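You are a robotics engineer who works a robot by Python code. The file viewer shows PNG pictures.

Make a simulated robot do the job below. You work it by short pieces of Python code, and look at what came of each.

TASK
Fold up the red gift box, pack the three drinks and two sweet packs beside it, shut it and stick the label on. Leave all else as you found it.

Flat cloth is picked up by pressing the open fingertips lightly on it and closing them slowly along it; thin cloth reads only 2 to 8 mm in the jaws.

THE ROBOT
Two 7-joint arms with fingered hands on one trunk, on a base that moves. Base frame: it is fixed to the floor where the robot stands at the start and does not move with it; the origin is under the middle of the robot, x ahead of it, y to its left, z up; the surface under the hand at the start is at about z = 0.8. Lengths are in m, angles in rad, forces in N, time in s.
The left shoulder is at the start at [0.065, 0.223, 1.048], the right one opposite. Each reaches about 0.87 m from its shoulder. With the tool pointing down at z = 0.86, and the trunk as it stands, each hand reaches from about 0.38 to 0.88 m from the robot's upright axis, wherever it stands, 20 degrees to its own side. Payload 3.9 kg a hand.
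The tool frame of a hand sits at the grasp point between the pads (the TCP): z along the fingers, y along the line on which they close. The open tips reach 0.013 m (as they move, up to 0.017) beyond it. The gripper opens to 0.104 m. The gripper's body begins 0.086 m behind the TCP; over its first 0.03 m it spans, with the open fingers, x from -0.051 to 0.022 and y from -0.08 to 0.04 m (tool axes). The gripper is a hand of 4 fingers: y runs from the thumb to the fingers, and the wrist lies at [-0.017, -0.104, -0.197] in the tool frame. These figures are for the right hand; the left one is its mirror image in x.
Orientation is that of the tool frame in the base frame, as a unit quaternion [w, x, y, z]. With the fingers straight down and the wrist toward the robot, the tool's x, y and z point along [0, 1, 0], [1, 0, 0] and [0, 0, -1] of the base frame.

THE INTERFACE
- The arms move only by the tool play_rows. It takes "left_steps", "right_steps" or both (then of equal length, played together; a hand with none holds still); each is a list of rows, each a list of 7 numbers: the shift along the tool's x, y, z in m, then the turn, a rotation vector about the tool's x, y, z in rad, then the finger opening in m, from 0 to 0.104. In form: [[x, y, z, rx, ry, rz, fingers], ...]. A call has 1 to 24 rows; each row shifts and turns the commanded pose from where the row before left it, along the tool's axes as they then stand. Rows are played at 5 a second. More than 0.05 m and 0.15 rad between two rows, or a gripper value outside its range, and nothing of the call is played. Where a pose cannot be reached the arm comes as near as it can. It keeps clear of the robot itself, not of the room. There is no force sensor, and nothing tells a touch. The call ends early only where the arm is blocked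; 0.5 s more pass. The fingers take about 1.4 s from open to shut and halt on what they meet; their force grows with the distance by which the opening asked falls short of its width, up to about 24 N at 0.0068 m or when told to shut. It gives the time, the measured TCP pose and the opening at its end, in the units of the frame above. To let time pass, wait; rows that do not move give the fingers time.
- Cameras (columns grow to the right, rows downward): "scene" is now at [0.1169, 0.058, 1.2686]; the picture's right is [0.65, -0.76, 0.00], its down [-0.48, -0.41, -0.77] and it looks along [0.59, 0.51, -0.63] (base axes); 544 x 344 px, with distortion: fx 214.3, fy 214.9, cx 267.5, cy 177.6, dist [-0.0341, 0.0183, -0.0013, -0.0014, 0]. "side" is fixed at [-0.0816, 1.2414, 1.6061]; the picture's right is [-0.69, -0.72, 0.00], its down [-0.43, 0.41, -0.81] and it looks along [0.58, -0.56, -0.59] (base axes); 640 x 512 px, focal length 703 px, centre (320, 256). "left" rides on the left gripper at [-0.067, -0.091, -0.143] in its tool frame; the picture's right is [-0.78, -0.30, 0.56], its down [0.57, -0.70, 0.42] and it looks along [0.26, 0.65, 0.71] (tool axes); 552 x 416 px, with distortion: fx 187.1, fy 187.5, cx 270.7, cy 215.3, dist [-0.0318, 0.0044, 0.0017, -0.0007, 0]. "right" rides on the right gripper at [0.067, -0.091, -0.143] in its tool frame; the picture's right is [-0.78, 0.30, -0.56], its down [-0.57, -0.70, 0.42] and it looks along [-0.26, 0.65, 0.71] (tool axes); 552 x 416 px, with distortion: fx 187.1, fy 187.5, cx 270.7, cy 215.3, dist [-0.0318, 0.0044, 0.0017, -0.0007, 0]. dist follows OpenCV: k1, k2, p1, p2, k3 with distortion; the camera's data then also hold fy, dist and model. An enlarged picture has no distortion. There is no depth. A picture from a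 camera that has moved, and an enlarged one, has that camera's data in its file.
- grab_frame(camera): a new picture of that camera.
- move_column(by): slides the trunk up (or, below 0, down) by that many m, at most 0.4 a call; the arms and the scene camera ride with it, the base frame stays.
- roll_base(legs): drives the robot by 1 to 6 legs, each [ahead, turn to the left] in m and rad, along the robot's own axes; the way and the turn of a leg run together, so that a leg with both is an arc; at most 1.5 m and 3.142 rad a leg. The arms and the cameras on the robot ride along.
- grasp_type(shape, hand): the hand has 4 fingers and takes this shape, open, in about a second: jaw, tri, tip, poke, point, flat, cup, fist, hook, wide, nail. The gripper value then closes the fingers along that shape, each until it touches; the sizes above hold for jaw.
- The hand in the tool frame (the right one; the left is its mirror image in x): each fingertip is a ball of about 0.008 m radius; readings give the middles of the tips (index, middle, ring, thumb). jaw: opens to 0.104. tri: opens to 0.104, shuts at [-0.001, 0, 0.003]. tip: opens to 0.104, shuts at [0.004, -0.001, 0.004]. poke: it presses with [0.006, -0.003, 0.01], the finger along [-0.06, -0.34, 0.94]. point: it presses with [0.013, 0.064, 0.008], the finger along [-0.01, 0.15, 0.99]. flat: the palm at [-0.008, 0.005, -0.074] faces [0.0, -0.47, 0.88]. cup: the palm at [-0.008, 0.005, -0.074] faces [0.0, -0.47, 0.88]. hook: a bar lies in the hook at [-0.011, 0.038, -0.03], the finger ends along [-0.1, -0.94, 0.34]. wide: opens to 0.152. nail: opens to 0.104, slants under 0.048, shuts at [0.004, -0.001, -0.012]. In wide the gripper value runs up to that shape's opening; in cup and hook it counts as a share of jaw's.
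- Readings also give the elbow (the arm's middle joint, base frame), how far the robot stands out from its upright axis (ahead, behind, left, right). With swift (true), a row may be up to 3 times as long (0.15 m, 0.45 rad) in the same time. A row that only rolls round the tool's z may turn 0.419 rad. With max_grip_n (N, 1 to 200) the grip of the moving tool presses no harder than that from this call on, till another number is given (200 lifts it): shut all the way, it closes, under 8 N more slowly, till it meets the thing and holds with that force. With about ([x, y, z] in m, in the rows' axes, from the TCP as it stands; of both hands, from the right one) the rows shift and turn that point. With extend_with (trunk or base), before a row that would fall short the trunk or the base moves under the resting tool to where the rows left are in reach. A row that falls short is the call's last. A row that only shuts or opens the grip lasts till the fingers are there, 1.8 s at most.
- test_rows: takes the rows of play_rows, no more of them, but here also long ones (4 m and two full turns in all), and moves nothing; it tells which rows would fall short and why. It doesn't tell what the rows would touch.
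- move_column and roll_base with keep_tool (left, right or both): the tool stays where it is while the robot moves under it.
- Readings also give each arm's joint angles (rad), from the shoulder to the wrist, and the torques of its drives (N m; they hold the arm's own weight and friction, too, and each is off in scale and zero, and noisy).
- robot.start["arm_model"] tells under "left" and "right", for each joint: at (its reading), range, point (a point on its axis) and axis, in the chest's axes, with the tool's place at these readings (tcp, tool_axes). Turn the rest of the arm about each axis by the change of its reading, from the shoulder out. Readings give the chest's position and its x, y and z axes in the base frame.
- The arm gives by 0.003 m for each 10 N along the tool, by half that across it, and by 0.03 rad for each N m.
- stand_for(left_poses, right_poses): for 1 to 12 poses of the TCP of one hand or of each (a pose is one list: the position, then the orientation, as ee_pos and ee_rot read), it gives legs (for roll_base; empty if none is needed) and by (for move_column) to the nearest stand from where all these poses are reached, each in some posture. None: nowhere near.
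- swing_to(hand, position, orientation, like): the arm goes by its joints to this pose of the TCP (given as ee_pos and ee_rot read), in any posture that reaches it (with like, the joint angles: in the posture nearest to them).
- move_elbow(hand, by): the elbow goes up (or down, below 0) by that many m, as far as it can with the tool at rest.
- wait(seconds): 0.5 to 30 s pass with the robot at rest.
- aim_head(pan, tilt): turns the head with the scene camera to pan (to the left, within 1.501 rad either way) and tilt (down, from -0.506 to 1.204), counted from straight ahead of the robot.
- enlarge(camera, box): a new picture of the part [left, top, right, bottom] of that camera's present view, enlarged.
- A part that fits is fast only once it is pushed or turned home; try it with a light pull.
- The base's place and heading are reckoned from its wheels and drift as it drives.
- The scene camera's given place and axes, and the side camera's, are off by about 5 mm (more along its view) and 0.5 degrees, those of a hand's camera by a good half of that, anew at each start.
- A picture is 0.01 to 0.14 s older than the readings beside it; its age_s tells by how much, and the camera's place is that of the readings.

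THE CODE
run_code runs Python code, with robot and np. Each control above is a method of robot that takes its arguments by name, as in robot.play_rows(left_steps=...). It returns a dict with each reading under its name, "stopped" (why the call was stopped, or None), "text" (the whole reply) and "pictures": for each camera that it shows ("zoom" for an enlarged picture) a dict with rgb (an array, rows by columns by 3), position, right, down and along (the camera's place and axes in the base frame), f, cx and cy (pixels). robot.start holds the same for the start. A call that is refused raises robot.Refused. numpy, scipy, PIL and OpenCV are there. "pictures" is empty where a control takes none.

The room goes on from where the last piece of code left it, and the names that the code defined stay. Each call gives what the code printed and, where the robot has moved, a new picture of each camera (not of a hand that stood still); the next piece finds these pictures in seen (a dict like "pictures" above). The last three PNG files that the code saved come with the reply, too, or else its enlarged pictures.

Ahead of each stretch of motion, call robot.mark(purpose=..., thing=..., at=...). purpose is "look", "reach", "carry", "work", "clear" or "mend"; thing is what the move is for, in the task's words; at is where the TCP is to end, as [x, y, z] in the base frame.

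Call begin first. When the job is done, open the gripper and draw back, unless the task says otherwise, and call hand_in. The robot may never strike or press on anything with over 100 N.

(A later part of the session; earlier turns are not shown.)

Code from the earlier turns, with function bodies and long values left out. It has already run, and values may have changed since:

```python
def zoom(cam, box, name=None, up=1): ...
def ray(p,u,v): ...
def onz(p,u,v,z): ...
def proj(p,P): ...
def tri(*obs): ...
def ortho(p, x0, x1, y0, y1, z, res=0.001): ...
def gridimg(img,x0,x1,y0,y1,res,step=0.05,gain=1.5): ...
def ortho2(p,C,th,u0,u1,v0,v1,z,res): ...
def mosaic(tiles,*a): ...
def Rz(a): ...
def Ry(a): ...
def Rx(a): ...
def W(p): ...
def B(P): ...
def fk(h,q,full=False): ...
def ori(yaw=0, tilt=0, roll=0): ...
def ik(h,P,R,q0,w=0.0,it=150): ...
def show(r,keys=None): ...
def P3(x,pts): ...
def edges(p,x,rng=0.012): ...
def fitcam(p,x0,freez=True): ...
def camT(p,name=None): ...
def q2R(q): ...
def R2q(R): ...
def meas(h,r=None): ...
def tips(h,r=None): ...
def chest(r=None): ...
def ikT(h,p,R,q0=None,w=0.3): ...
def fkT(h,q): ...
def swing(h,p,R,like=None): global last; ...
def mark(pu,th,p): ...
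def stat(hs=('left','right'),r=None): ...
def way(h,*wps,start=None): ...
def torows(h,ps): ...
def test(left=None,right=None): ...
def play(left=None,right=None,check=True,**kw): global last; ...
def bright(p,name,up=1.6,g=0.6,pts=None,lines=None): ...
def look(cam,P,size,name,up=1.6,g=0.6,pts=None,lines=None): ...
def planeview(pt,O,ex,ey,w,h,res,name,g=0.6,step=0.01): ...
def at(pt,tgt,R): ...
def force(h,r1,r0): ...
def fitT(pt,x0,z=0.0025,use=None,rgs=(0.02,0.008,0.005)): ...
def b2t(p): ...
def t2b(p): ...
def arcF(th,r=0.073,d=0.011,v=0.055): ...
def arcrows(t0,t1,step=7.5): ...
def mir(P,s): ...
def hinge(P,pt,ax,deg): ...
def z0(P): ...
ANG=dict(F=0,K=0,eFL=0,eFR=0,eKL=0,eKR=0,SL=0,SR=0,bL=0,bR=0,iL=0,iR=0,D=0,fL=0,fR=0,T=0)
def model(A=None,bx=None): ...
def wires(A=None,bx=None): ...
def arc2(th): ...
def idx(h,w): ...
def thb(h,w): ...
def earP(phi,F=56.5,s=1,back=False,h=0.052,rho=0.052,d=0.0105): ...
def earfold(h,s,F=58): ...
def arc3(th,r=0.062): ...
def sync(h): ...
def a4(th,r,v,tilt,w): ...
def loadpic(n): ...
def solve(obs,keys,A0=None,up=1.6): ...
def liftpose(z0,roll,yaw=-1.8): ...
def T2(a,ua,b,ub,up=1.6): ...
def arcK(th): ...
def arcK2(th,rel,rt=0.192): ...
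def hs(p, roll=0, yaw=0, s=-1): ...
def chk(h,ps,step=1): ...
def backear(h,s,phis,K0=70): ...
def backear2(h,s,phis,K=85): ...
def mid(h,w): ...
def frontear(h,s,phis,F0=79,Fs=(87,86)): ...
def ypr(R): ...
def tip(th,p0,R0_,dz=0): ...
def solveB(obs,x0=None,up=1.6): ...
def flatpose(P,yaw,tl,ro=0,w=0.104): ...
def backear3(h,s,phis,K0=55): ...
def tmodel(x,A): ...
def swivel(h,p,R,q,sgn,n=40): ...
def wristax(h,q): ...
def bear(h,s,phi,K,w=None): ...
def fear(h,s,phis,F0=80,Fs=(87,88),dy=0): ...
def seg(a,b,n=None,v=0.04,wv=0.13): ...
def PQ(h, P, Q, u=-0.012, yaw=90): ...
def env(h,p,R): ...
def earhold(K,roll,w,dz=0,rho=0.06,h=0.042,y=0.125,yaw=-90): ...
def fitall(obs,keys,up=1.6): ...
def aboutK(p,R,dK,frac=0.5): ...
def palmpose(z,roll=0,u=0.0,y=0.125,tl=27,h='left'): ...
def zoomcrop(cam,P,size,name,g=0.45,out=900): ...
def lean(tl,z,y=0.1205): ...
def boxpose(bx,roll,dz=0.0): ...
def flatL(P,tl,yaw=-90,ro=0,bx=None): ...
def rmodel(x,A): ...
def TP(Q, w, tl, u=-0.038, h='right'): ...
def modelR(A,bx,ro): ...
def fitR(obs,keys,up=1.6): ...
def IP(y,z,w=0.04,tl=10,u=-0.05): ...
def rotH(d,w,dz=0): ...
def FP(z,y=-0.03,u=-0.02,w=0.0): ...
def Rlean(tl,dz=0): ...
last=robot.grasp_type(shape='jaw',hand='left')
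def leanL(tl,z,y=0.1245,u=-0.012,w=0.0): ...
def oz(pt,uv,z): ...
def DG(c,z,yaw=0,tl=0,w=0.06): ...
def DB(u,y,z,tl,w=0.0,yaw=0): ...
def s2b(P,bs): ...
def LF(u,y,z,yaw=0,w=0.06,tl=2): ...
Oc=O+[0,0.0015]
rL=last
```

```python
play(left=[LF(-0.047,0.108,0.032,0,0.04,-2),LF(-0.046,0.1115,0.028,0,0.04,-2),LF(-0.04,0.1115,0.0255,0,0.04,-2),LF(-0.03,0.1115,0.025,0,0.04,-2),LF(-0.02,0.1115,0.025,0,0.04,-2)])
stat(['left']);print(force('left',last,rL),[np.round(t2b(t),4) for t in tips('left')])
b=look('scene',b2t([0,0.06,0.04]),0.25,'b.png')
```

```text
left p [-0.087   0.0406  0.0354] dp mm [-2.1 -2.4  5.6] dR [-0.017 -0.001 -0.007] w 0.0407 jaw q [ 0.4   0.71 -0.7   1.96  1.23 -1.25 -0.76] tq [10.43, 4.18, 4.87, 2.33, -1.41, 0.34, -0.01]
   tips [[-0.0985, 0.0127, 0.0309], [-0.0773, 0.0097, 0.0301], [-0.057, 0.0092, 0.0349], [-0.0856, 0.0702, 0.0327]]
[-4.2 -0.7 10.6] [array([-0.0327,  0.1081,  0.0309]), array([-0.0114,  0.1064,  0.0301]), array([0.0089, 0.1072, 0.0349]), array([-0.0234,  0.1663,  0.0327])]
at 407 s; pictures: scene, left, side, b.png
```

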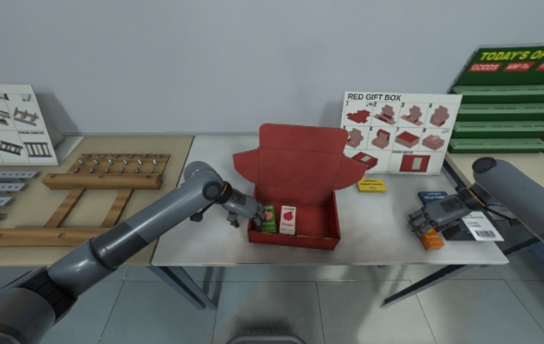

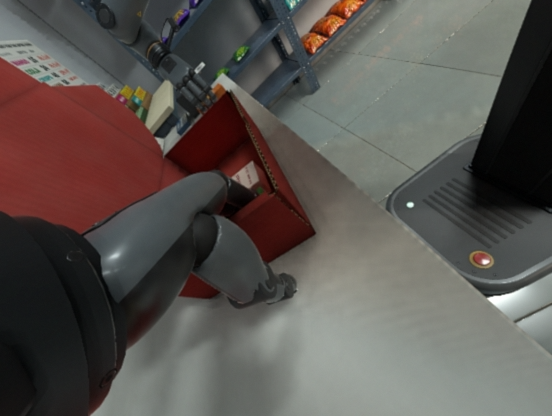

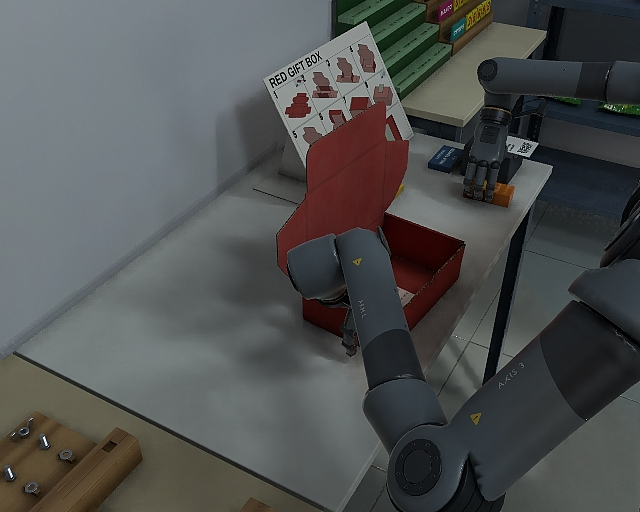

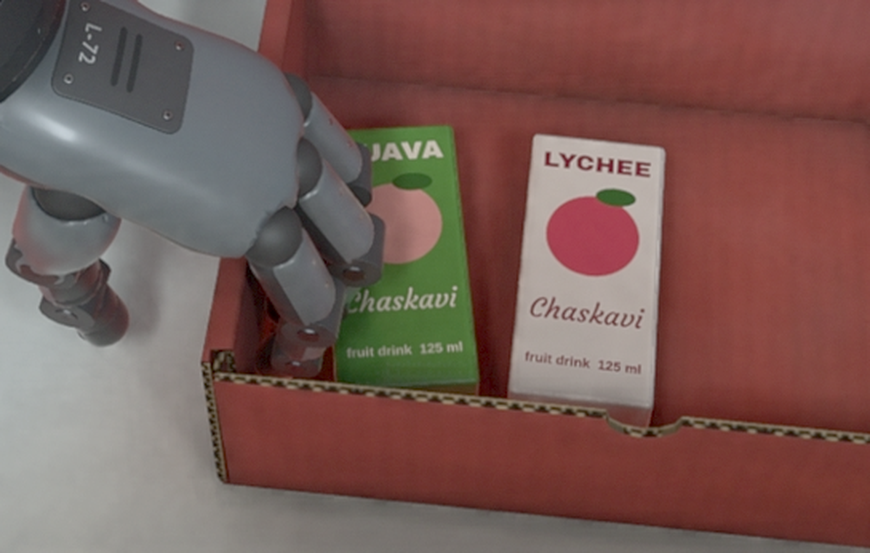

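```python
pl=way('left',LF(-0.022,0.107,0.034,0,0.04,-2),LF(-0.022,0.104,0.055,0,0.042,-1),LF(-0.022,0.102,0.085,0,0.044,1),LF(-0.022,0.105,0.112,0,0.044,3),LF(-0.02,0.15,0.118,0,0.044,6),LF(-0.015,0.2,0.11,0,0.044,8),LF(-0.012,0.245,0.095,0,0.044,8))
pr=way('right',DG(Oc+[0,0.001],0.04,5.3,-3,0),DG(Oc+[0,0.012],0.08,5.3,-3,0),DG(Oc+[0,0.05],0.115,4,-3,0),DG(Oc+[0,0.14],0.13,0,-3,0),DG([-0.1,-0.29],0.13,-4,-3,0))
mark('carry','orange drink',DB(0,-0.062,0.026,-8)[0])
play(left=pl,right=pr);stat()
a=look('side',b2t([0,0,0.04]),0.45,'a.png')
b=look('scene',b2t([0,0.0,0.04]),0.38,'b.png')
```

```text
left p [-0.0678  0.178   0.0952] dp mm [ 0.3 -0.   0.5] dR [-0.001  0.002 -0.005] w 0.0424 jaw q [ 0.25  0.92 -0.29  1.92  1.68 -1.4  -1.09] tq [11.48, 7.31, 7.6, 4.89, 0.1, 0.47, -0.04]
   tips [[-0.0789, 0.1497, 0.0946], [-0.0593, 0.1475, 0.0956], [-0.0379, 0.1461, 0.0994], [-0.0661, 0.2076, 0.0876]]
right p [-0.0983 -0.2911  0.1285] dp mm [ 1.7 -1.1 -1.5] dR [ 0.006  0.001 -0.001] w 0.0396 jaw q [ 0.17  1.35 -0.29  2.11  1.8  -1.2  -0.95] tq [9.57, 8.63, 8.84, 2.57, -0.06, 0.49, -0.03]
   tips [[-0.1058, -0.2625, 0.1231], [-0.0855, -0.2639, 0.1235], [-0.0645, -0.2666, 0.1266], [-0.1008, -0.321, 0.1265]]
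at 410 s; pictures: scene, right, left, side, a.png, b.png
```

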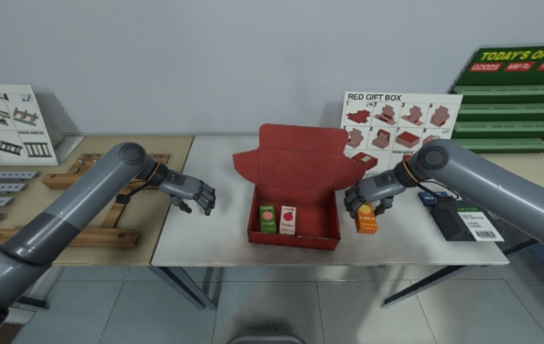

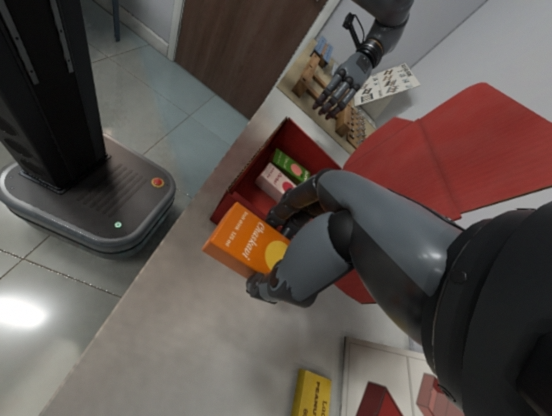

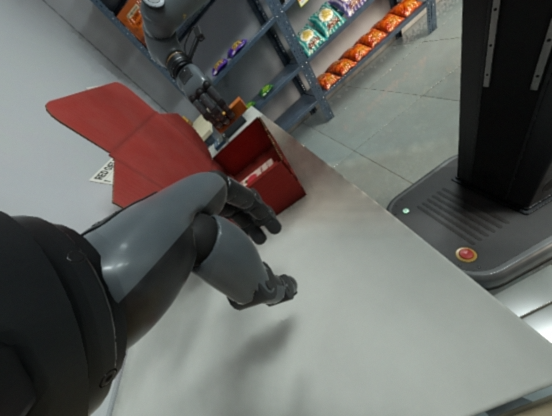

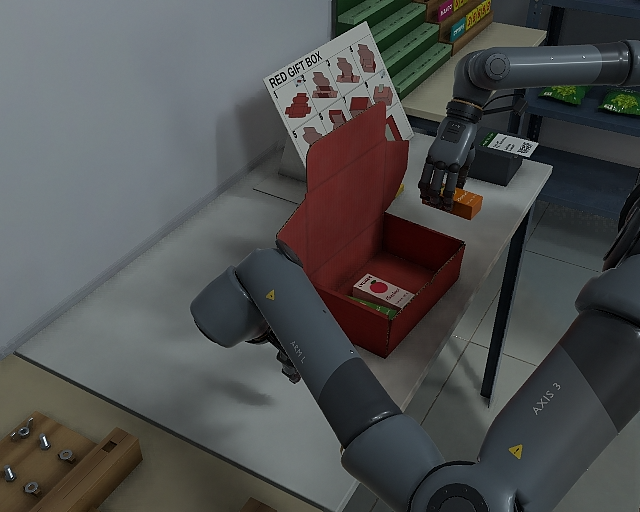

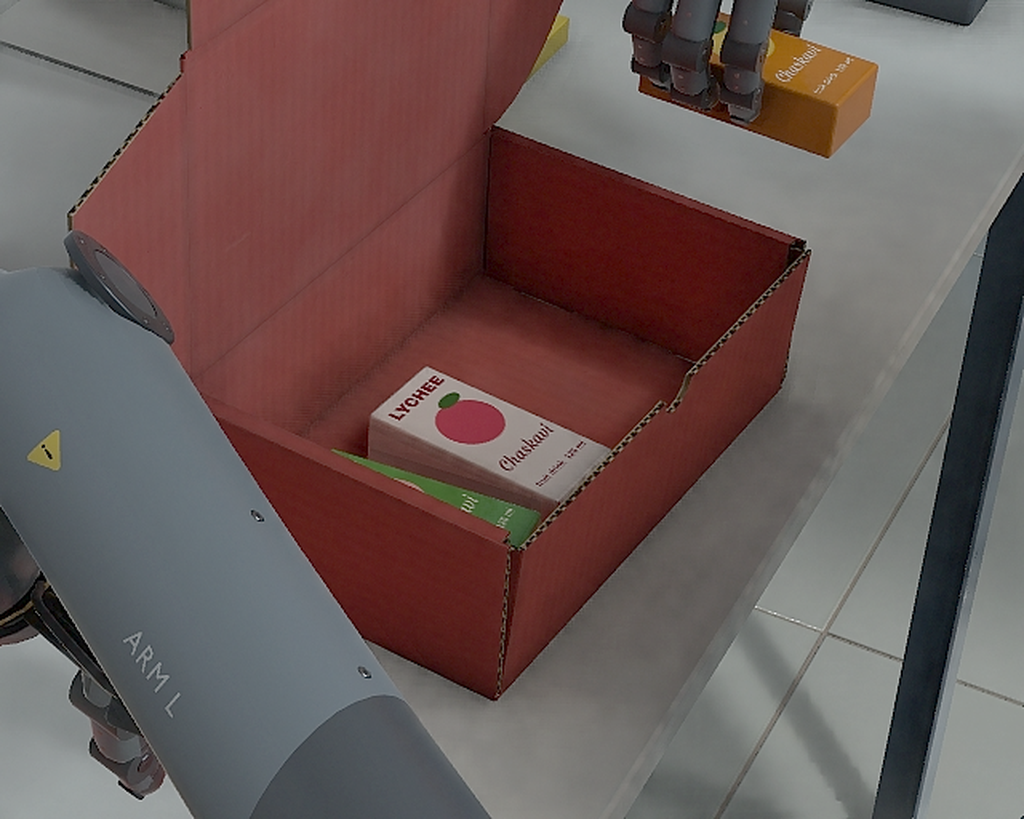

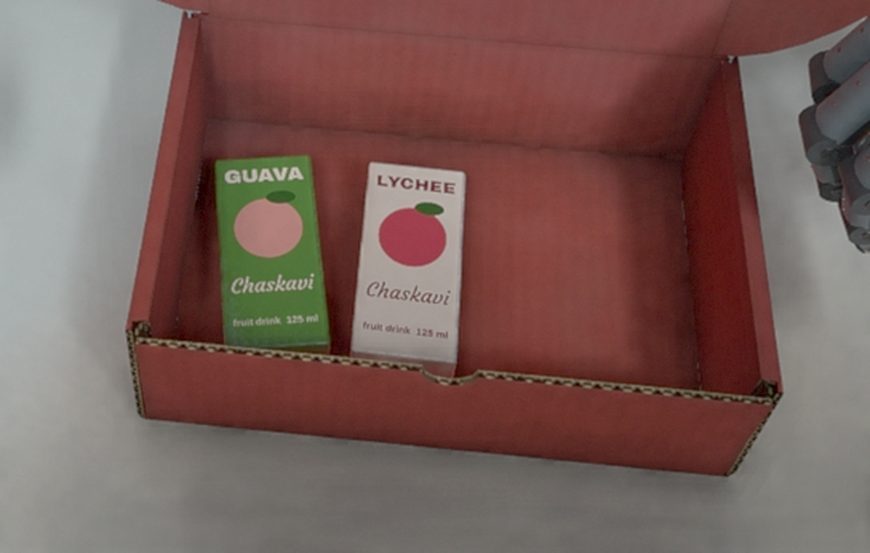

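```python
obs=[(a,'front',1,(519,549)),(a,'front',0,(499,698)),(a,'front',2,(808,251)),(a,'front',3,(783,384)),(a,'back',2,(493,129)),(a,'flapL',7,(70,215)),(a,'lid',1,(182,56))]
bx,A=fitall(obs[:5],['F','K'])
BX=list(bx);by=np.degrees(BX[2]);ANG.update(A)
obs=[(b,(0.0815,0.1288,0.086),(184,11)),(b,(0.0815,-0.1288,0.086),(738,56)),(b,(-0.083,0.1288,0.086),(127,329)),(b,(-0.083,-0.1288,0.086),(783,393)),(b,(-0.083,0.1275,0.0),(143,417)),(b,(-0.083,-0.1275,0.0),(731,476))]
bs,res=solveB(obs);print(bs,res)
print('guava',[s2b(oz(b,p,0.0305),bs) for p in((216,160),(311,155),(225,343),(330,343))])
print('lychee',[s2b(oz(b,p,0.0305),bs) for p in((370,162),(466,170),(351,352),(457,361))])
c=look('right',b2t([0,-0.03,0.04]),0.3,'c.png',lines=wires())
a=look('side',b2t([0,0,0.1]),0.6,'a.png',lines=wires())
```

```text
[-0.0614 -0.1037 -0.1079] {'F': 87.4, 'K': 89.5} [ 0.8 -2.7  0.6 -2.2  1.6 -2.4 -2.5  6.9 -0.8  2.2]
[-0.0518 -0.1032 -0.1042] [ 3.7  3.8 -1.7  3.2  3.9 -1.6 -3.9 -3.5  4.2  2.3 -5.6  1.2]
guava [array([0.0375, 0.1111, 0.0305]), array([0.0452, 0.0655, 0.0305]), array([-0.0579,  0.0948,  0.0305]), array([-0.053 ,  0.0486,  0.0305])]
lychee [array([0.0442, 0.0367, 0.0305]), array([ 0.0443, -0.0096,  0.0305]), array([-0.0564,  0.0391,  0.0305]), array([-0.0558, -0.0073,  0.0305])]
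at 410 s; pictures: c.png, a.png
```

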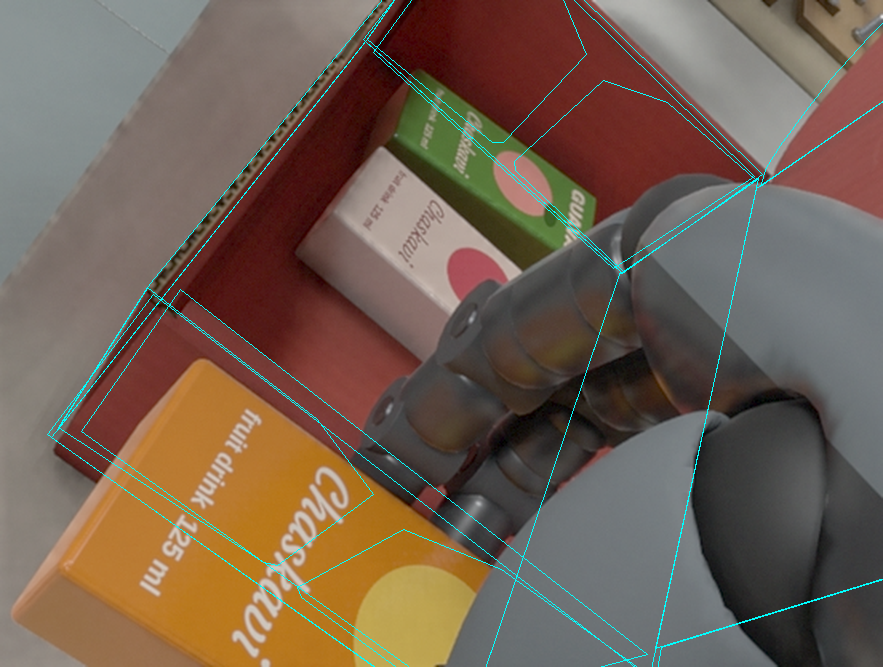

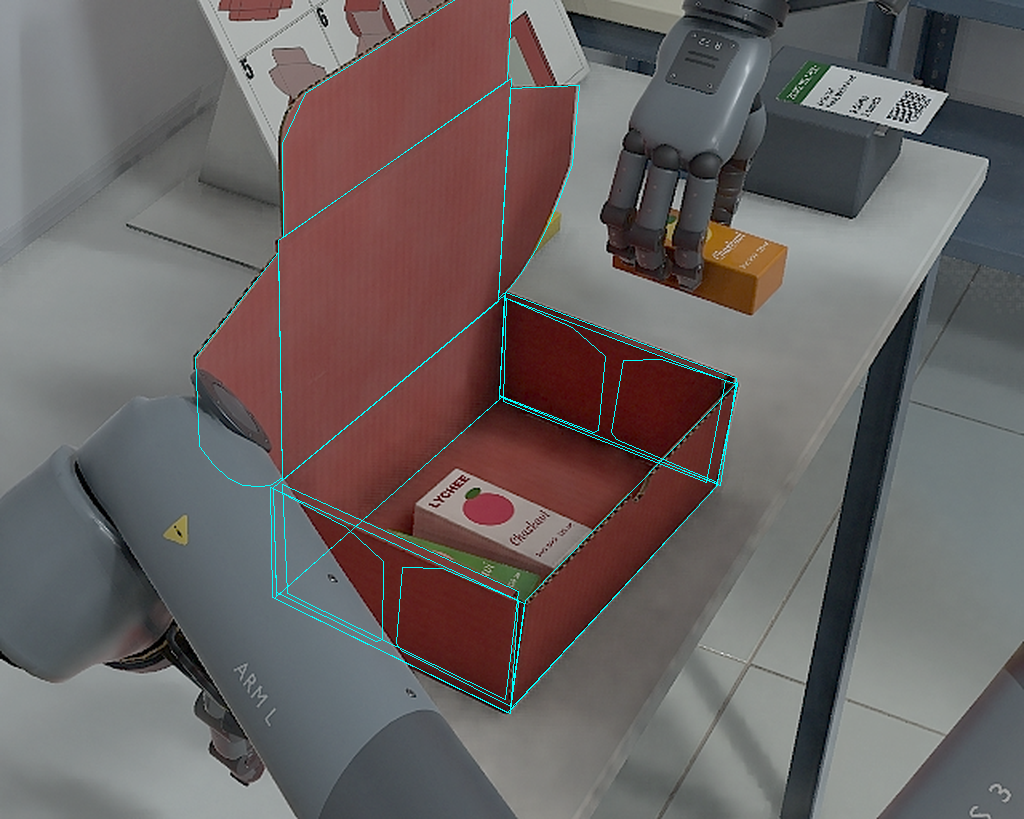

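```python
mark('carry','orange drink',DB(-0.006,-0.063,0.027,-8)[0])
ps=way('right',DB(-0.014,-0.14,0.13,-4),DB(-0.008,-0.085,0.124,-6),DB(-0.006,-0.062,0.1,-7),DB(-0.006,-0.061,0.056,-8))
rR=last
play(right=ps);stat(['right']);print([np.round(t2b(t),4) for t in tips('right')])
b=look('scene',b2t([0,-0.04,0.04]),0.3,'b.png')
```

```text
right p [-0.0725 -0.1641  0.0549] dp mm [ 1.4 -0.3 -1.1] dR [-0.001  0.001  0.001] w 0.0395 jaw q [ 0.46  0.99 -0.75  2.05  1.3  -1.17 -0.58] tq [11.65, 5.82, 8.08, 5.29, -0.42, 0.52, -0.12]
   tips [[-0.079, -0.1358, 0.0469], [-0.0587, -0.138, 0.0473], [-0.0378, -0.1411, 0.0505], [-0.076, -0.1939, 0.0557]]
[array([-0.0141, -0.0338,  0.0469]), array([ 0.0063, -0.0338,  0.0473]), array([ 0.0274, -0.0346,  0.0505]), array([-0.0048, -0.0913,  0.0557])]
at 412 s; pictures: scene, right, side, b.png
```

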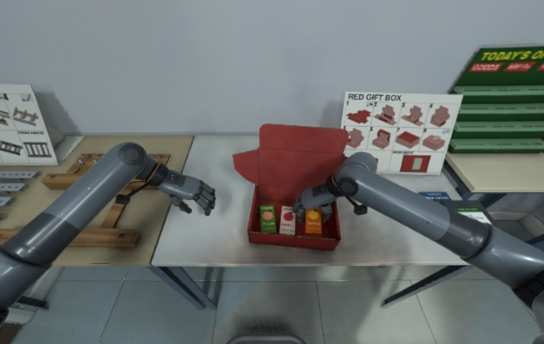

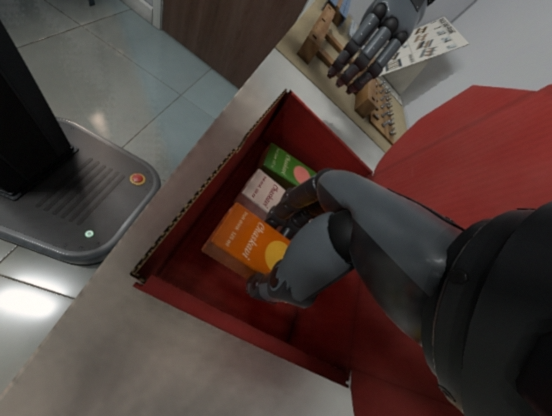

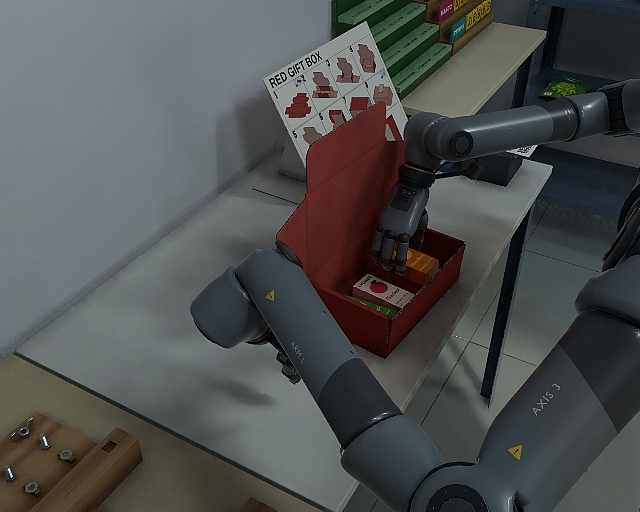

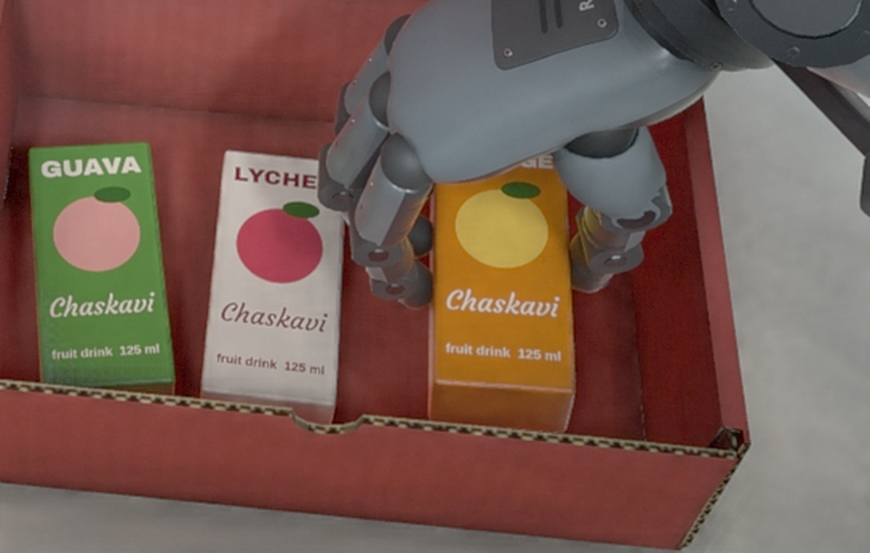

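```python
play(right=[DB(-0.006,-0.066,0.04,-8),DB(-0.006,-0.068,0.031,-7.5),DB(-0.006,-0.068,0.0275,-7),DB(-0.006,-0.068,0.0275,-7,0.046),DB(-0.006,-0.069,0.028,-7,0.051)])
stat(['right'])
CH=np.array([0.09,-0.413])
def YG(c,z,yaw,tl=0,w=0.07,ro=0): return (np.array([c[0],c[1],z]),ori(yaw,tl,ro),w)
mark('reach','peanut chikki sweet pack',[*CH,0.014])
ps=way('right',DB(-0.006,-0.068,0.055,-7,0.051),DB(-0.008,-0.067,0.09,-6,0.052),DB(-0.014,-0.08,0.114,-5,0.054),DB(-0.028,-0.15,0.118,-4,0.058,-8),YG([-0.1,-0.335],0.115,55,-3,0.062),YG([-0.07,-0.40],0.108,32,-2,0.066),YG([0.0,-0.425],0.095,12,-1,0.07),YG([0.055,-0.42],0.08,2,0,0.07),YG([0.08,-0.415],0.06,0,0,0.07))
chk('right',ps,3)
for p,R,w in ps[::2]:print('cam',np.round(p+R@[0.067,-0.091,-0.143],3),'ringside',np.round(t2b(p+R@[-0.051,0.06,-0.04]),3),'idxside',np.round(t2b(p+R@[0.025,0.06,-0.04]),3))
```

```text
right p [-0.0739 -0.1708  0.0286] dp mm [0.9 0.8 0.6] dR [0.004 0.001 0.001] w 0.0522 jaw q [ 0.42  0.98 -0.76  2.    1.29 -1.11 -0.65] tq [11.07, 6.05, 7.66, 4.46, -0.22, 0.51, -0.04]
   tips [[-0.0806, -0.1378, 0.0204], [-0.0596, -0.14, 0.0212], [-0.0381, -0.1405, 0.0236], [-0.0781, -0.207, 0.0305]]
[-0.075 -0.171  0.055] 0.051 [ 0.45  1.02 -0.75  2.06  1.33 -1.13 -0.61] 0.0 elb [-0.34 -0.47  0.29] wr [-0.066 -0.252  0.263] ring [-0.038 -0.141  0.051] th [-0.078 -0.205  0.057]
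[-0.095 -0.216  0.116] 0.056 [ 0.35  1.28 -0.55  2.22  1.55 -1.08 -0.59] 0.0 elb [-0.38 -0.51  0.35] wr [-0.094 -0.306  0.32 ] ring [-0.056 -0.186  0.113] th [-0.101 -0.252  0.116]
[-0.102 -0.307  0.116] 0.061 [-0.02  1.52 -0.26  2.23  1.65 -0.86 -0.54] 0.0 elb [-0.44 -0.53  0.41] wr [-0.131 -0.396  0.318] ring [-0.055 -0.288  0.114] th [-0.12  -0.341  0.116]
[-0.085 -0.368  0.112] 0.064 [-0.23  1.57 -0.11  2.16  1.57 -0.71 -0.32] 0.0 elb [-0.47 -0.54  0.42] wr [-0.143 -0.446  0.312] ring [-0.033 -0.364  0.11 ] th [-0.115 -0.396  0.111]
[-0.047 -0.408  0.104] 0.067 [-0.15  1.52 -0.21  2.06  1.32 -0.67  0.06] 0.0 elb [-0.46 -0.54  0.4 ] wr [-0.129 -0.466  0.303] ring [ 0.005 -0.42   0.102] th [-0.085 -0.427  0.102]
[ 0.028 -0.422  0.088] 0.07 [ 0.15  1.28 -0.43  1.86  0.95 -0.8   0.45] 0.0 elb [-0.41 -0.52  0.34] wr [-0.072 -0.452  0.285] ring [ 0.074 -0.45   0.087] th [-0.016 -0.428  0.085]
[ 0.08  -0.415  0.06 ] 0.07 [ 0.33  1.09 -0.56  1.64  0.78 -0.84  0.56] 0.0 elb [-0.37 -0.49  0.3 ] wr [-0.024 -0.432  0.257] ring [ 0.123 -0.448  0.06 ] th [ 0.036 -0.415  0.057]
cam [-0.149 -0.236  0.208] ringside [ 0.045 -0.004  0.087] idxside [-0.031 -0.004  0.087]
cam [-0.159 -0.252  0.264] ringside [ 0.037 -0.017  0.149] idxside [-0.039 -0.017  0.149]
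cam [-0.19  -0.312  0.267] ringside [ 0.031 -0.095  0.154] idxside [-0.044 -0.084  0.154]
cam [-0.2   -0.348  0.264] ringside [ 0.052 -0.167  0.152] idxside [-0.018 -0.139  0.152]
cam [-0.198 -0.371  0.26 ] ringside [ 0.073 -0.227  0.15 ] idxside [ 0.01  -0.184  0.15 ]
cam [-0.186 -0.383  0.256] ringside [ 0.094 -0.274  0.147] idxside [ 0.041 -0.219  0.147]
cam [-0.154 -0.385  0.249] ringside [ 0.126 -0.313  0.142] idxside [ 0.086 -0.248  0.142]
cam [-0.1   -0.378  0.24 ] ringside [ 0.169 -0.342  0.134] idxside [ 0.145 -0.27   0.134]
cam [-0.038 -0.356  0.223] ringside [ 0.216 -0.344  0.12 ] idxside [ 0.206 -0.269  0.12 ]
at 414 s; pictures: scene, right, side
```

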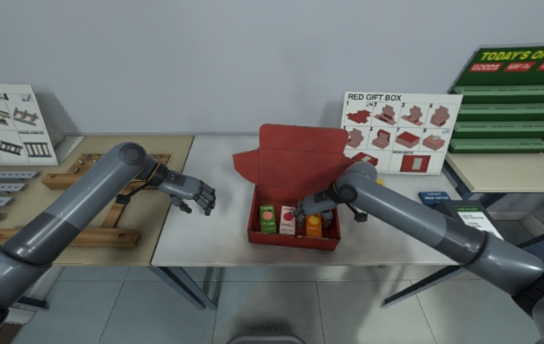

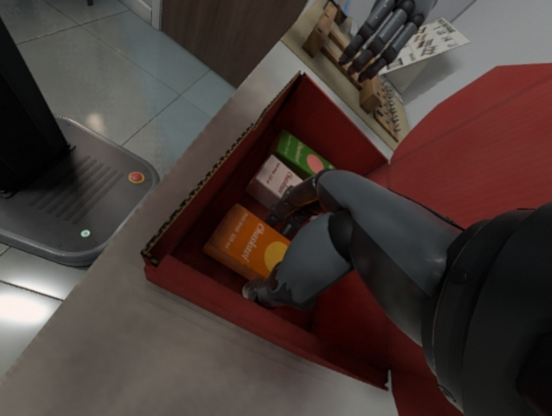

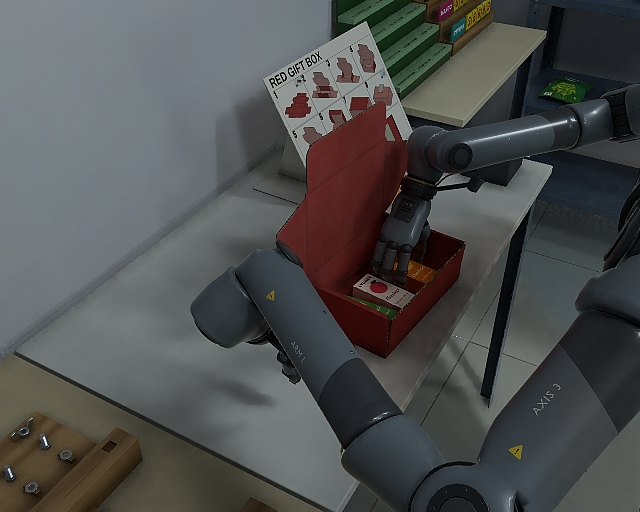

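```python
play(right=ps);stat(['right'])
full=camT(robot.grab_frame(camera='right')['pictures']['right'])
c=look('right',[*CH,0.01],0.22,'c.png')
b=look('scene',b2t([0,0.0,0.04]),0.38,'b.png')
a=look('side',[0.06,-0.48,0.02],0.35,'a.png')
```

```text
right p [ 0.0791 -0.4149  0.0588] dp mm [-0.9  0.1 -1.2] dR [-0.002 -0.004 -0.003] w 0.07 jaw q [ 0.31  1.06 -0.51  1.64  0.76 -0.86  0.53] tq [12.26, 10.11, 8.88, 4.24, -1.09, 0.66, -0.02]
   tips [[0.1213, -0.4041, 0.0549], [0.1226, -0.4272, 0.0546], [0.121, -0.448, 0.0585], [0.0362, -0.4146, 0.0558]]
at 418 s; pictures: scene, right, side, c.png, b.png, a.png
```

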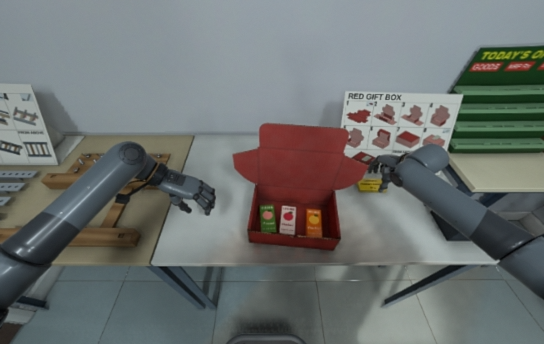

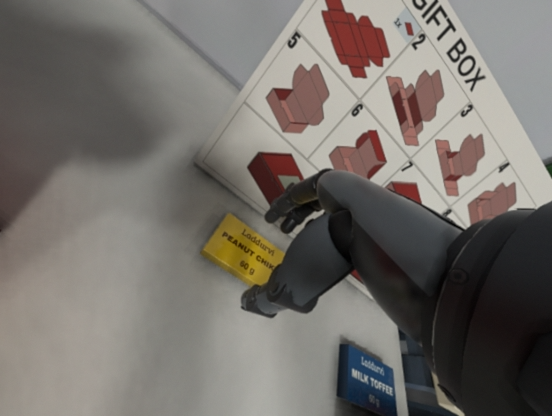

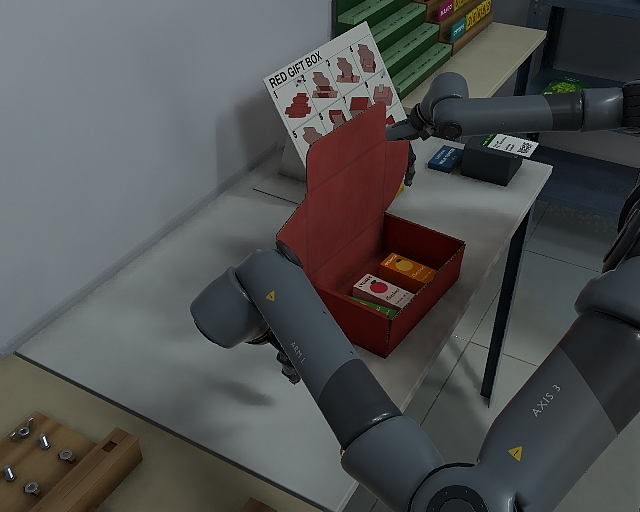

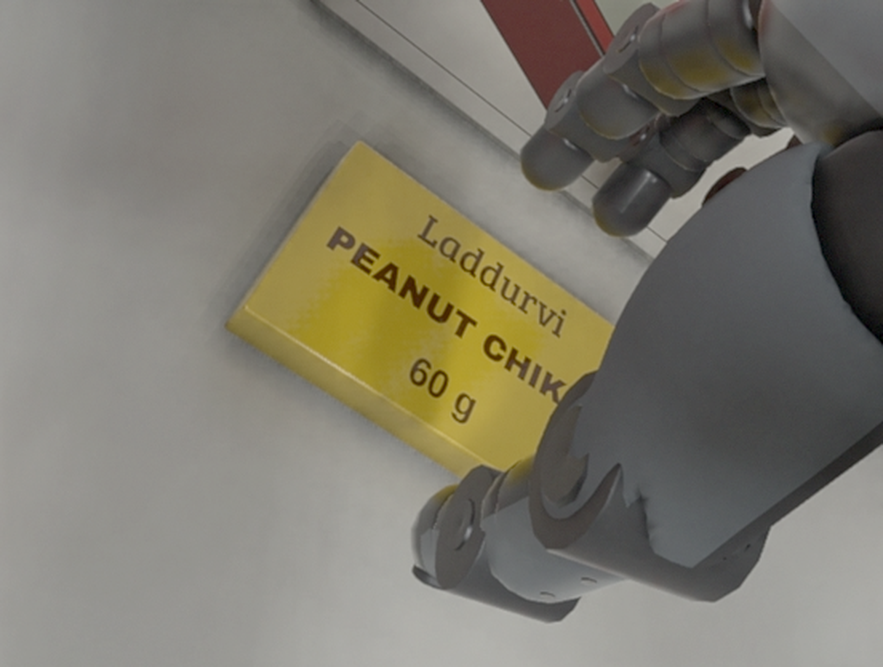

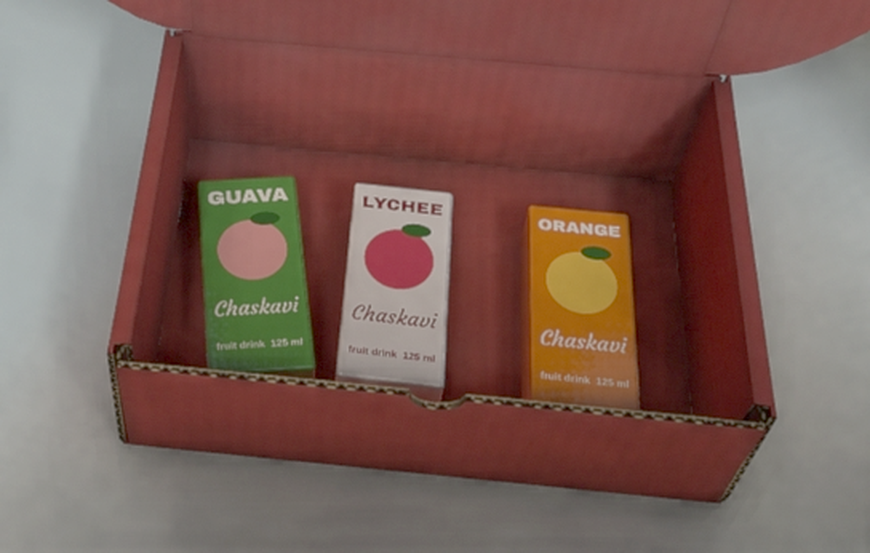

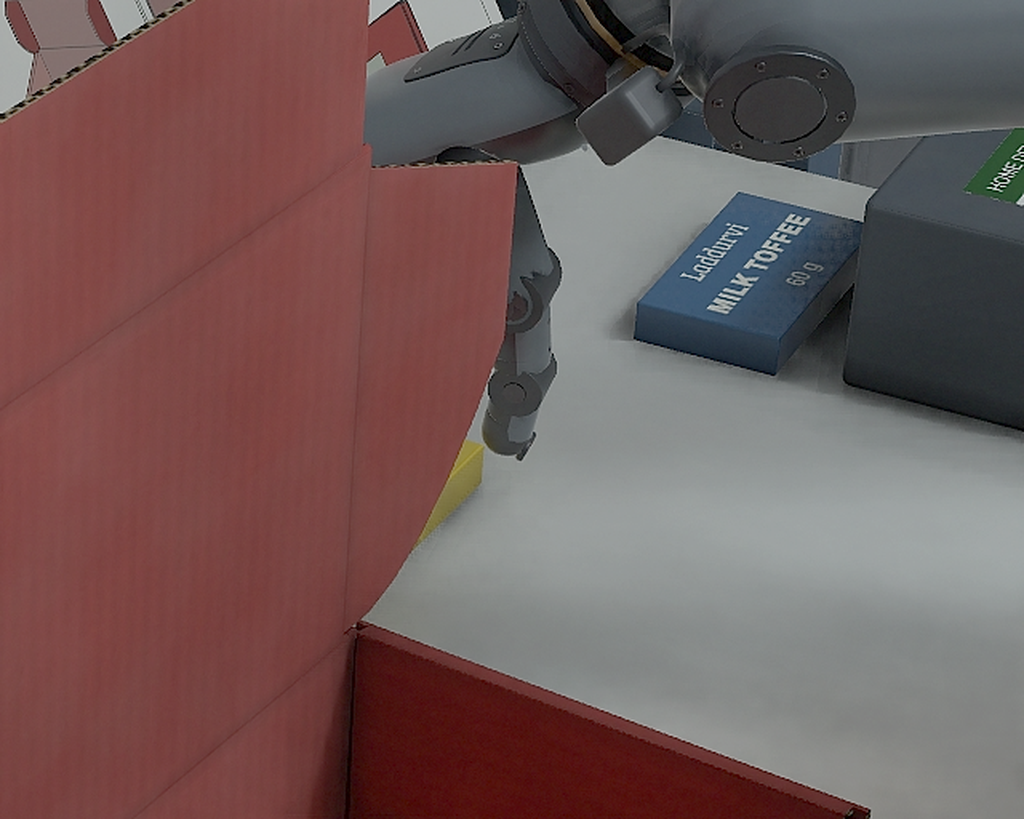

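```python
for z in (0.012,0.014,0.016):print(z,'top NL',oz(c,(244,306),z),'top FL',oz(c,(360,141),z),'near edge',oz(c,(490,466),z),'far edge',oz(c,(612,325),z))
print('bot NL',oz(c,(225,326),0),oz(c,(458,474),0),'side NR bot',oz(a,(481,482),0),'board',oz(c,(312,0),0),oz(c,(640,255),0))
planeview(full,[0.07,-0.53,0.014],[0,-1,0],[1,0,0],0.36,0.2,0.0004,'c.png',step=0.02)
b=look('scene',[0.09,-0.41,0.01],0.2,'b.png')
```

```text
0.012 top NL [ 0.068  -0.3658  0.012 ] top FL [ 0.1233 -0.368   0.012 ] near edge [ 0.0653 -0.4366  0.012 ] far edge [ 0.1203 -0.4583  0.012 ]
0.014 top NL [ 0.0671 -0.3656  0.014 ] top FL [ 0.1219 -0.3678  0.014 ] near edge [ 0.0645 -0.4356  0.014 ] far edge [ 0.1189 -0.4571  0.014 ]
0.016 top NL [ 0.0663 -0.3654  0.016 ] top FL [ 0.1205 -0.3676  0.016 ] near edge [ 0.0637 -0.4347  0.016 ] far edge [ 0.1175 -0.4559  0.016 ]
bot NL [ 0.0666 -0.3657  0.    ] [ 0.0642 -0.4345  0.    ] side NR bot [ 0.0638 -0.4633  0.    ] board [ 0.1644 -0.3351  0.    ] [ 0.1586 -0.468   0.    ]
at 418 s; pictures: c.png, b.png
```

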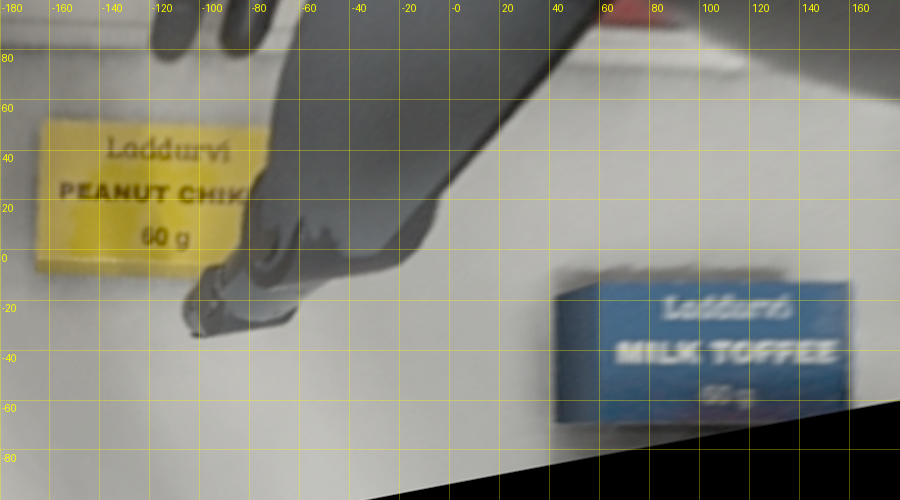

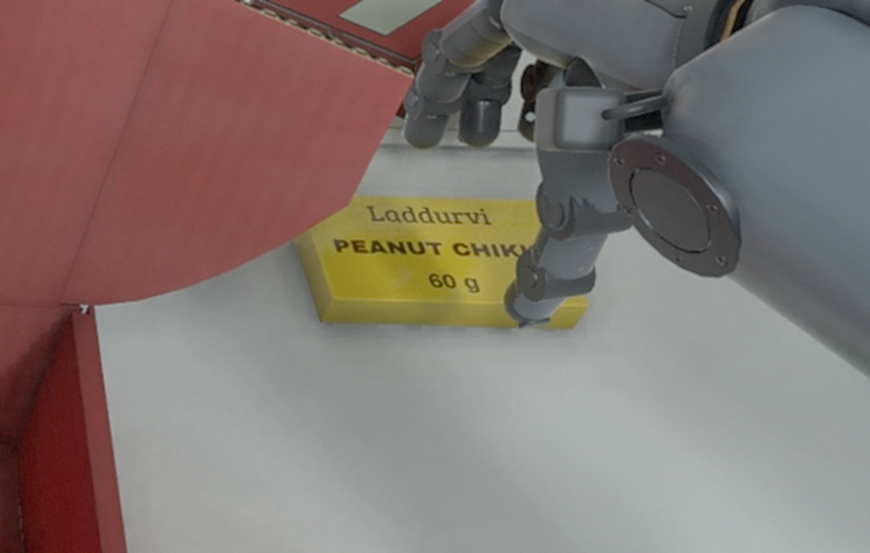

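```python
CH=np.array([0.0925,-0.4166]);rR=last
ps=[YG(CH+[-0.003,0],0.04,-1.5,0,0.069),YG(CH,0.024,-2,0,0.068),YG(CH,0.0158,-2,0,0.067),YG(CH,0.0158,-2,0,0.067),YG(CH,0.0158,-2,0,0.0)]
play(right=ps,max_grip_n=8);stat(['right']);print(force('right',last,rR))
c=look('right',[*CH,0.01],0.2,'c.png')
```

```text
right p [ 0.0925 -0.4155  0.0143] dp mm [ 0.   1.1 -1.5] dR [-0.003 -0.002 -0.002] w 0.0507 jaw q [ 0.35  0.95 -0.56  1.49  0.69 -0.8   0.54] tq [13.47, 9.64, 8.23, 3.8, -1.01, 0.72, -0.07]
   tips [[0.1248, -0.4069, 0.0101], [0.124, -0.4278, 0.0111], [0.1226, -0.4489, 0.0148], [0.058, -0.4151, 0.0114]]
[-2.4  0.   1.7]
at 421 s; pictures: scene, right, side, c.png
```

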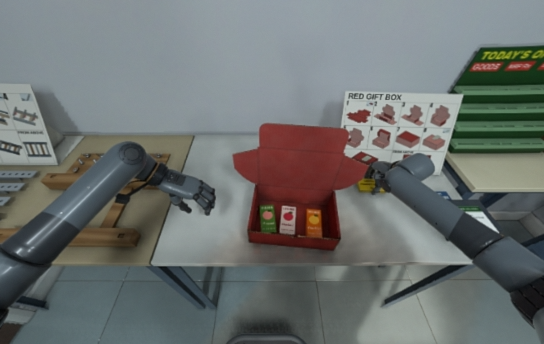

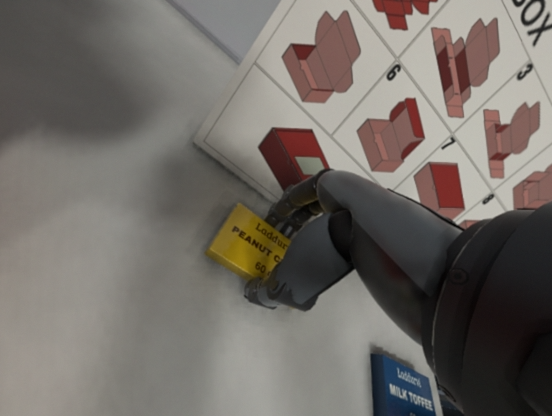

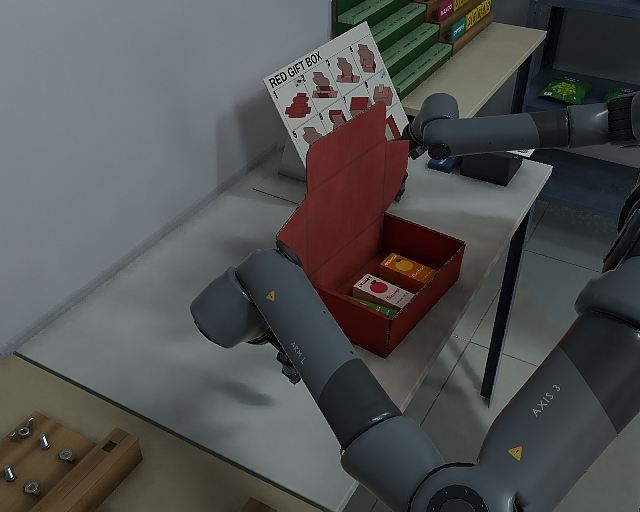

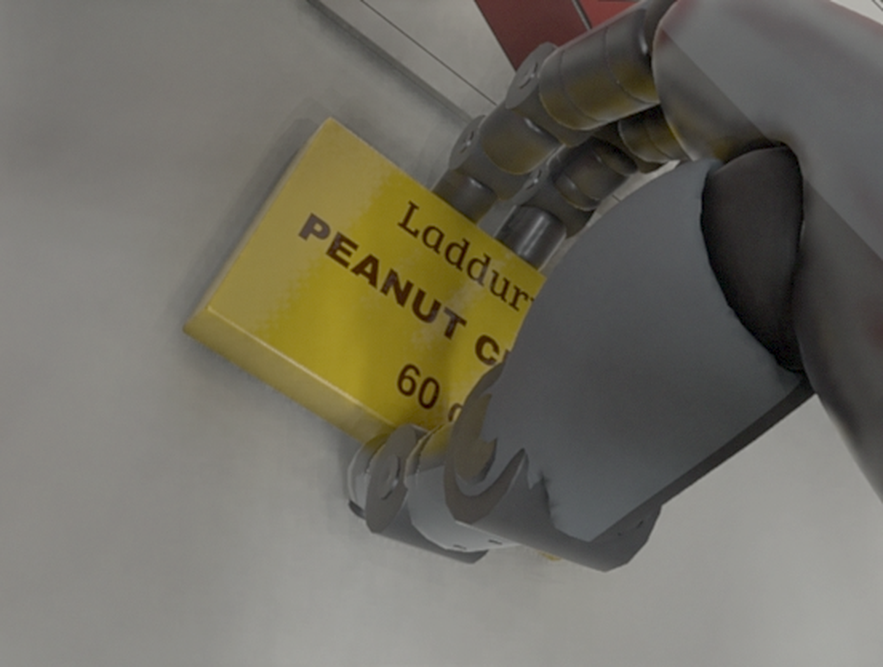

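```python
def YB(u,y,z,yaw=0,tl=0,w=0.0): return (b2t([u,y,z]),ori(by+yaw,tl,0),w)
ps=way('right',YG(CH+[-0.003,0],0.035,-2,0,0),YG([0.06,-0.418],0.07,-2,-2,0),YG([-0.01,-0.42],0.095,-3,-6,0),YG([-0.07,-0.39],0.113,-4,-11,0),YB(-0.008,-0.215,0.12,0,-15),YB(-0.007,-0.10,0.121,0,-15),YB(-0.007,-0.045,0.113,0,-12),YB(-0.008,-0.014,0.09,0,-7),YB(-0.008,-0.006,0.066,0,-2))
chk('right',ps,2)
for p,R,w in ps:print(np.round(t2b(p+R@[0.025,0.06,-0.035]),3),np.round(t2b(p+R@[0.05,0.028,0.015]),3),np.round(t2b(p+R@[0.085,-0.091,-0.143]),3))
test(right=ps)
```

```text
[ 0.09  -0.417  0.035] 0.0 [ 0.34  1.   -0.54  1.56  0.72 -0.84  0.55] 0.0 elb [-0.36 -0.47  0.28] wr [-0.016 -0.43   0.232] ring [ 0.096 -0.45   0.035] th [ 0.081 -0.416  0.032]
[ 0.06  -0.418  0.07 ] 0.0 [ 0.27  1.12 -0.49  1.73  0.79 -0.92  0.59] 0.0 elb [-0.38 -0.5   0.3 ] wr [-0.038 -0.431  0.27 ] ring [ 0.067 -0.451  0.07 ] th [ 0.051 -0.418  0.068]
[-0.01  -0.42   0.095] 0.0 [ 0.06  1.33 -0.36  1.99  0.88 -0.96  0.7 ] 0.0 elb [-0.43 -0.52  0.35] wr [-0.094 -0.432  0.301] ring [-0.004 -0.453  0.094] th [-0.019 -0.42   0.093]
[-0.07  -0.39   0.113] 0.0 [-0.12  1.49 -0.25  2.21  0.94 -1.    0.85] 0.0 elb [-0.46 -0.53  0.4 ] wr [-0.136 -0.402  0.326] ring [-0.064 -0.423  0.111] th [-0.079 -0.389  0.112]
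[-0.092 -0.317  0.12 ] 0.0 [ 0.08  1.43 -0.43  2.35  0.89 -1.22  1.06] 0.0 elb [-0.43 -0.53  0.38] wr [-0.144 -0.328  0.337] ring [-0.088 -0.35   0.118] th [-0.102 -0.316  0.12 ]
[-0.084 -0.24   0.121] 0.0 [ 0.36  1.26 -0.7   2.36  0.78 -1.4   1.21] 0.0 elb [-0.38 -0.51  0.34] wr [-0.135 -0.252  0.338] ring [-0.079 -0.274  0.119] th [-0.093 -0.239  0.121]
[-0.076 -0.175  0.117] 0.0 [ 0.58  1.11 -0.94  2.33  0.69 -1.48  1.36] 0.0 elb [-0.32 -0.48  0.32] wr [-0.133 -0.186  0.333] ring [-0.072 -0.209  0.115] th [-0.085 -0.174  0.117]
[-0.071 -0.117  0.09 ] 0.0 [ 0.67  0.95 -1.17  2.26  0.43 -1.49  1.52] 0.0 elb [-0.29 -0.45  0.3 ] wr [-0.152 -0.125  0.298] ring [-0.066 -0.15   0.089] th [-0.08  -0.116  0.089]
[-0.07  -0.109  0.066] 0.0 [ 0.62  0.9  -1.24  2.22  0.24 -1.46  1.57] 0.0 elb [-0.3  -0.44  0.28] wr [-0.169 -0.115  0.266] ring [-0.066 -0.142  0.066] th [-0.079 -0.108  0.064]
[ 0.242 -0.266  0.07 ] [ 0.208 -0.243  0.02 ] [ 0.087 -0.217  0.178]
[ 0.228 -0.268  0.086] [ 0.193 -0.245  0.037] [ 0.075 -0.219  0.197]
[ 0.214 -0.27   0.103] [ 0.178 -0.248  0.054] [ 0.063 -0.221  0.216]
[ 0.18  -0.275  0.113] [ 0.143 -0.253  0.066] [ 0.034 -0.225  0.232]
[ 0.147 -0.28   0.124] [ 0.109 -0.258  0.077] [ 0.005 -0.228  0.247]
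[ 0.117 -0.269  0.13 ] [ 0.077 -0.246  0.085] [-0.019 -0.216  0.259]
[ 0.087 -0.258  0.136] [ 0.045 -0.235  0.093] [-0.043 -0.203  0.271]
[ 0.073 -0.224  0.137] [ 0.03  -0.2    0.096] [-0.051 -0.166  0.276]
[ 0.059 -0.19   0.138] [ 0.015 -0.165  0.098] [-0.059 -0.13   0.282]
[ 0.059 -0.152  0.139] [ 0.015 -0.127  0.099] [-0.059 -0.092  0.282]
[ 0.06  -0.113  0.139] [ 0.016 -0.088  0.099] [-0.058 -0.053  0.282]
[ 0.06  -0.075  0.139] [ 0.016 -0.05   0.099] [-0.058 -0.015  0.283]
[ 0.06  -0.048  0.137] [ 0.017 -0.023  0.096] [-0.062  0.012  0.277]
[ 0.059 -0.02   0.135] [0.017 0.005 0.093] [-0.066  0.04   0.272]
[0.056 0.011 0.117] [0.018 0.036 0.072] [-0.081  0.071  0.243]
[0.053 0.019 0.099] [0.019 0.044 0.05 ] [-0.094  0.079  0.212]
right every row is in reach
right fingertips at the last pose, as now bent (base frame): [[0.555, 0.509, 0.86], [0.559, 0.488, 0.861], [0.563, 0.468, 0.864], [0.491, 0.487, 0.863]]
at 421 s; pictures: scene, side
```

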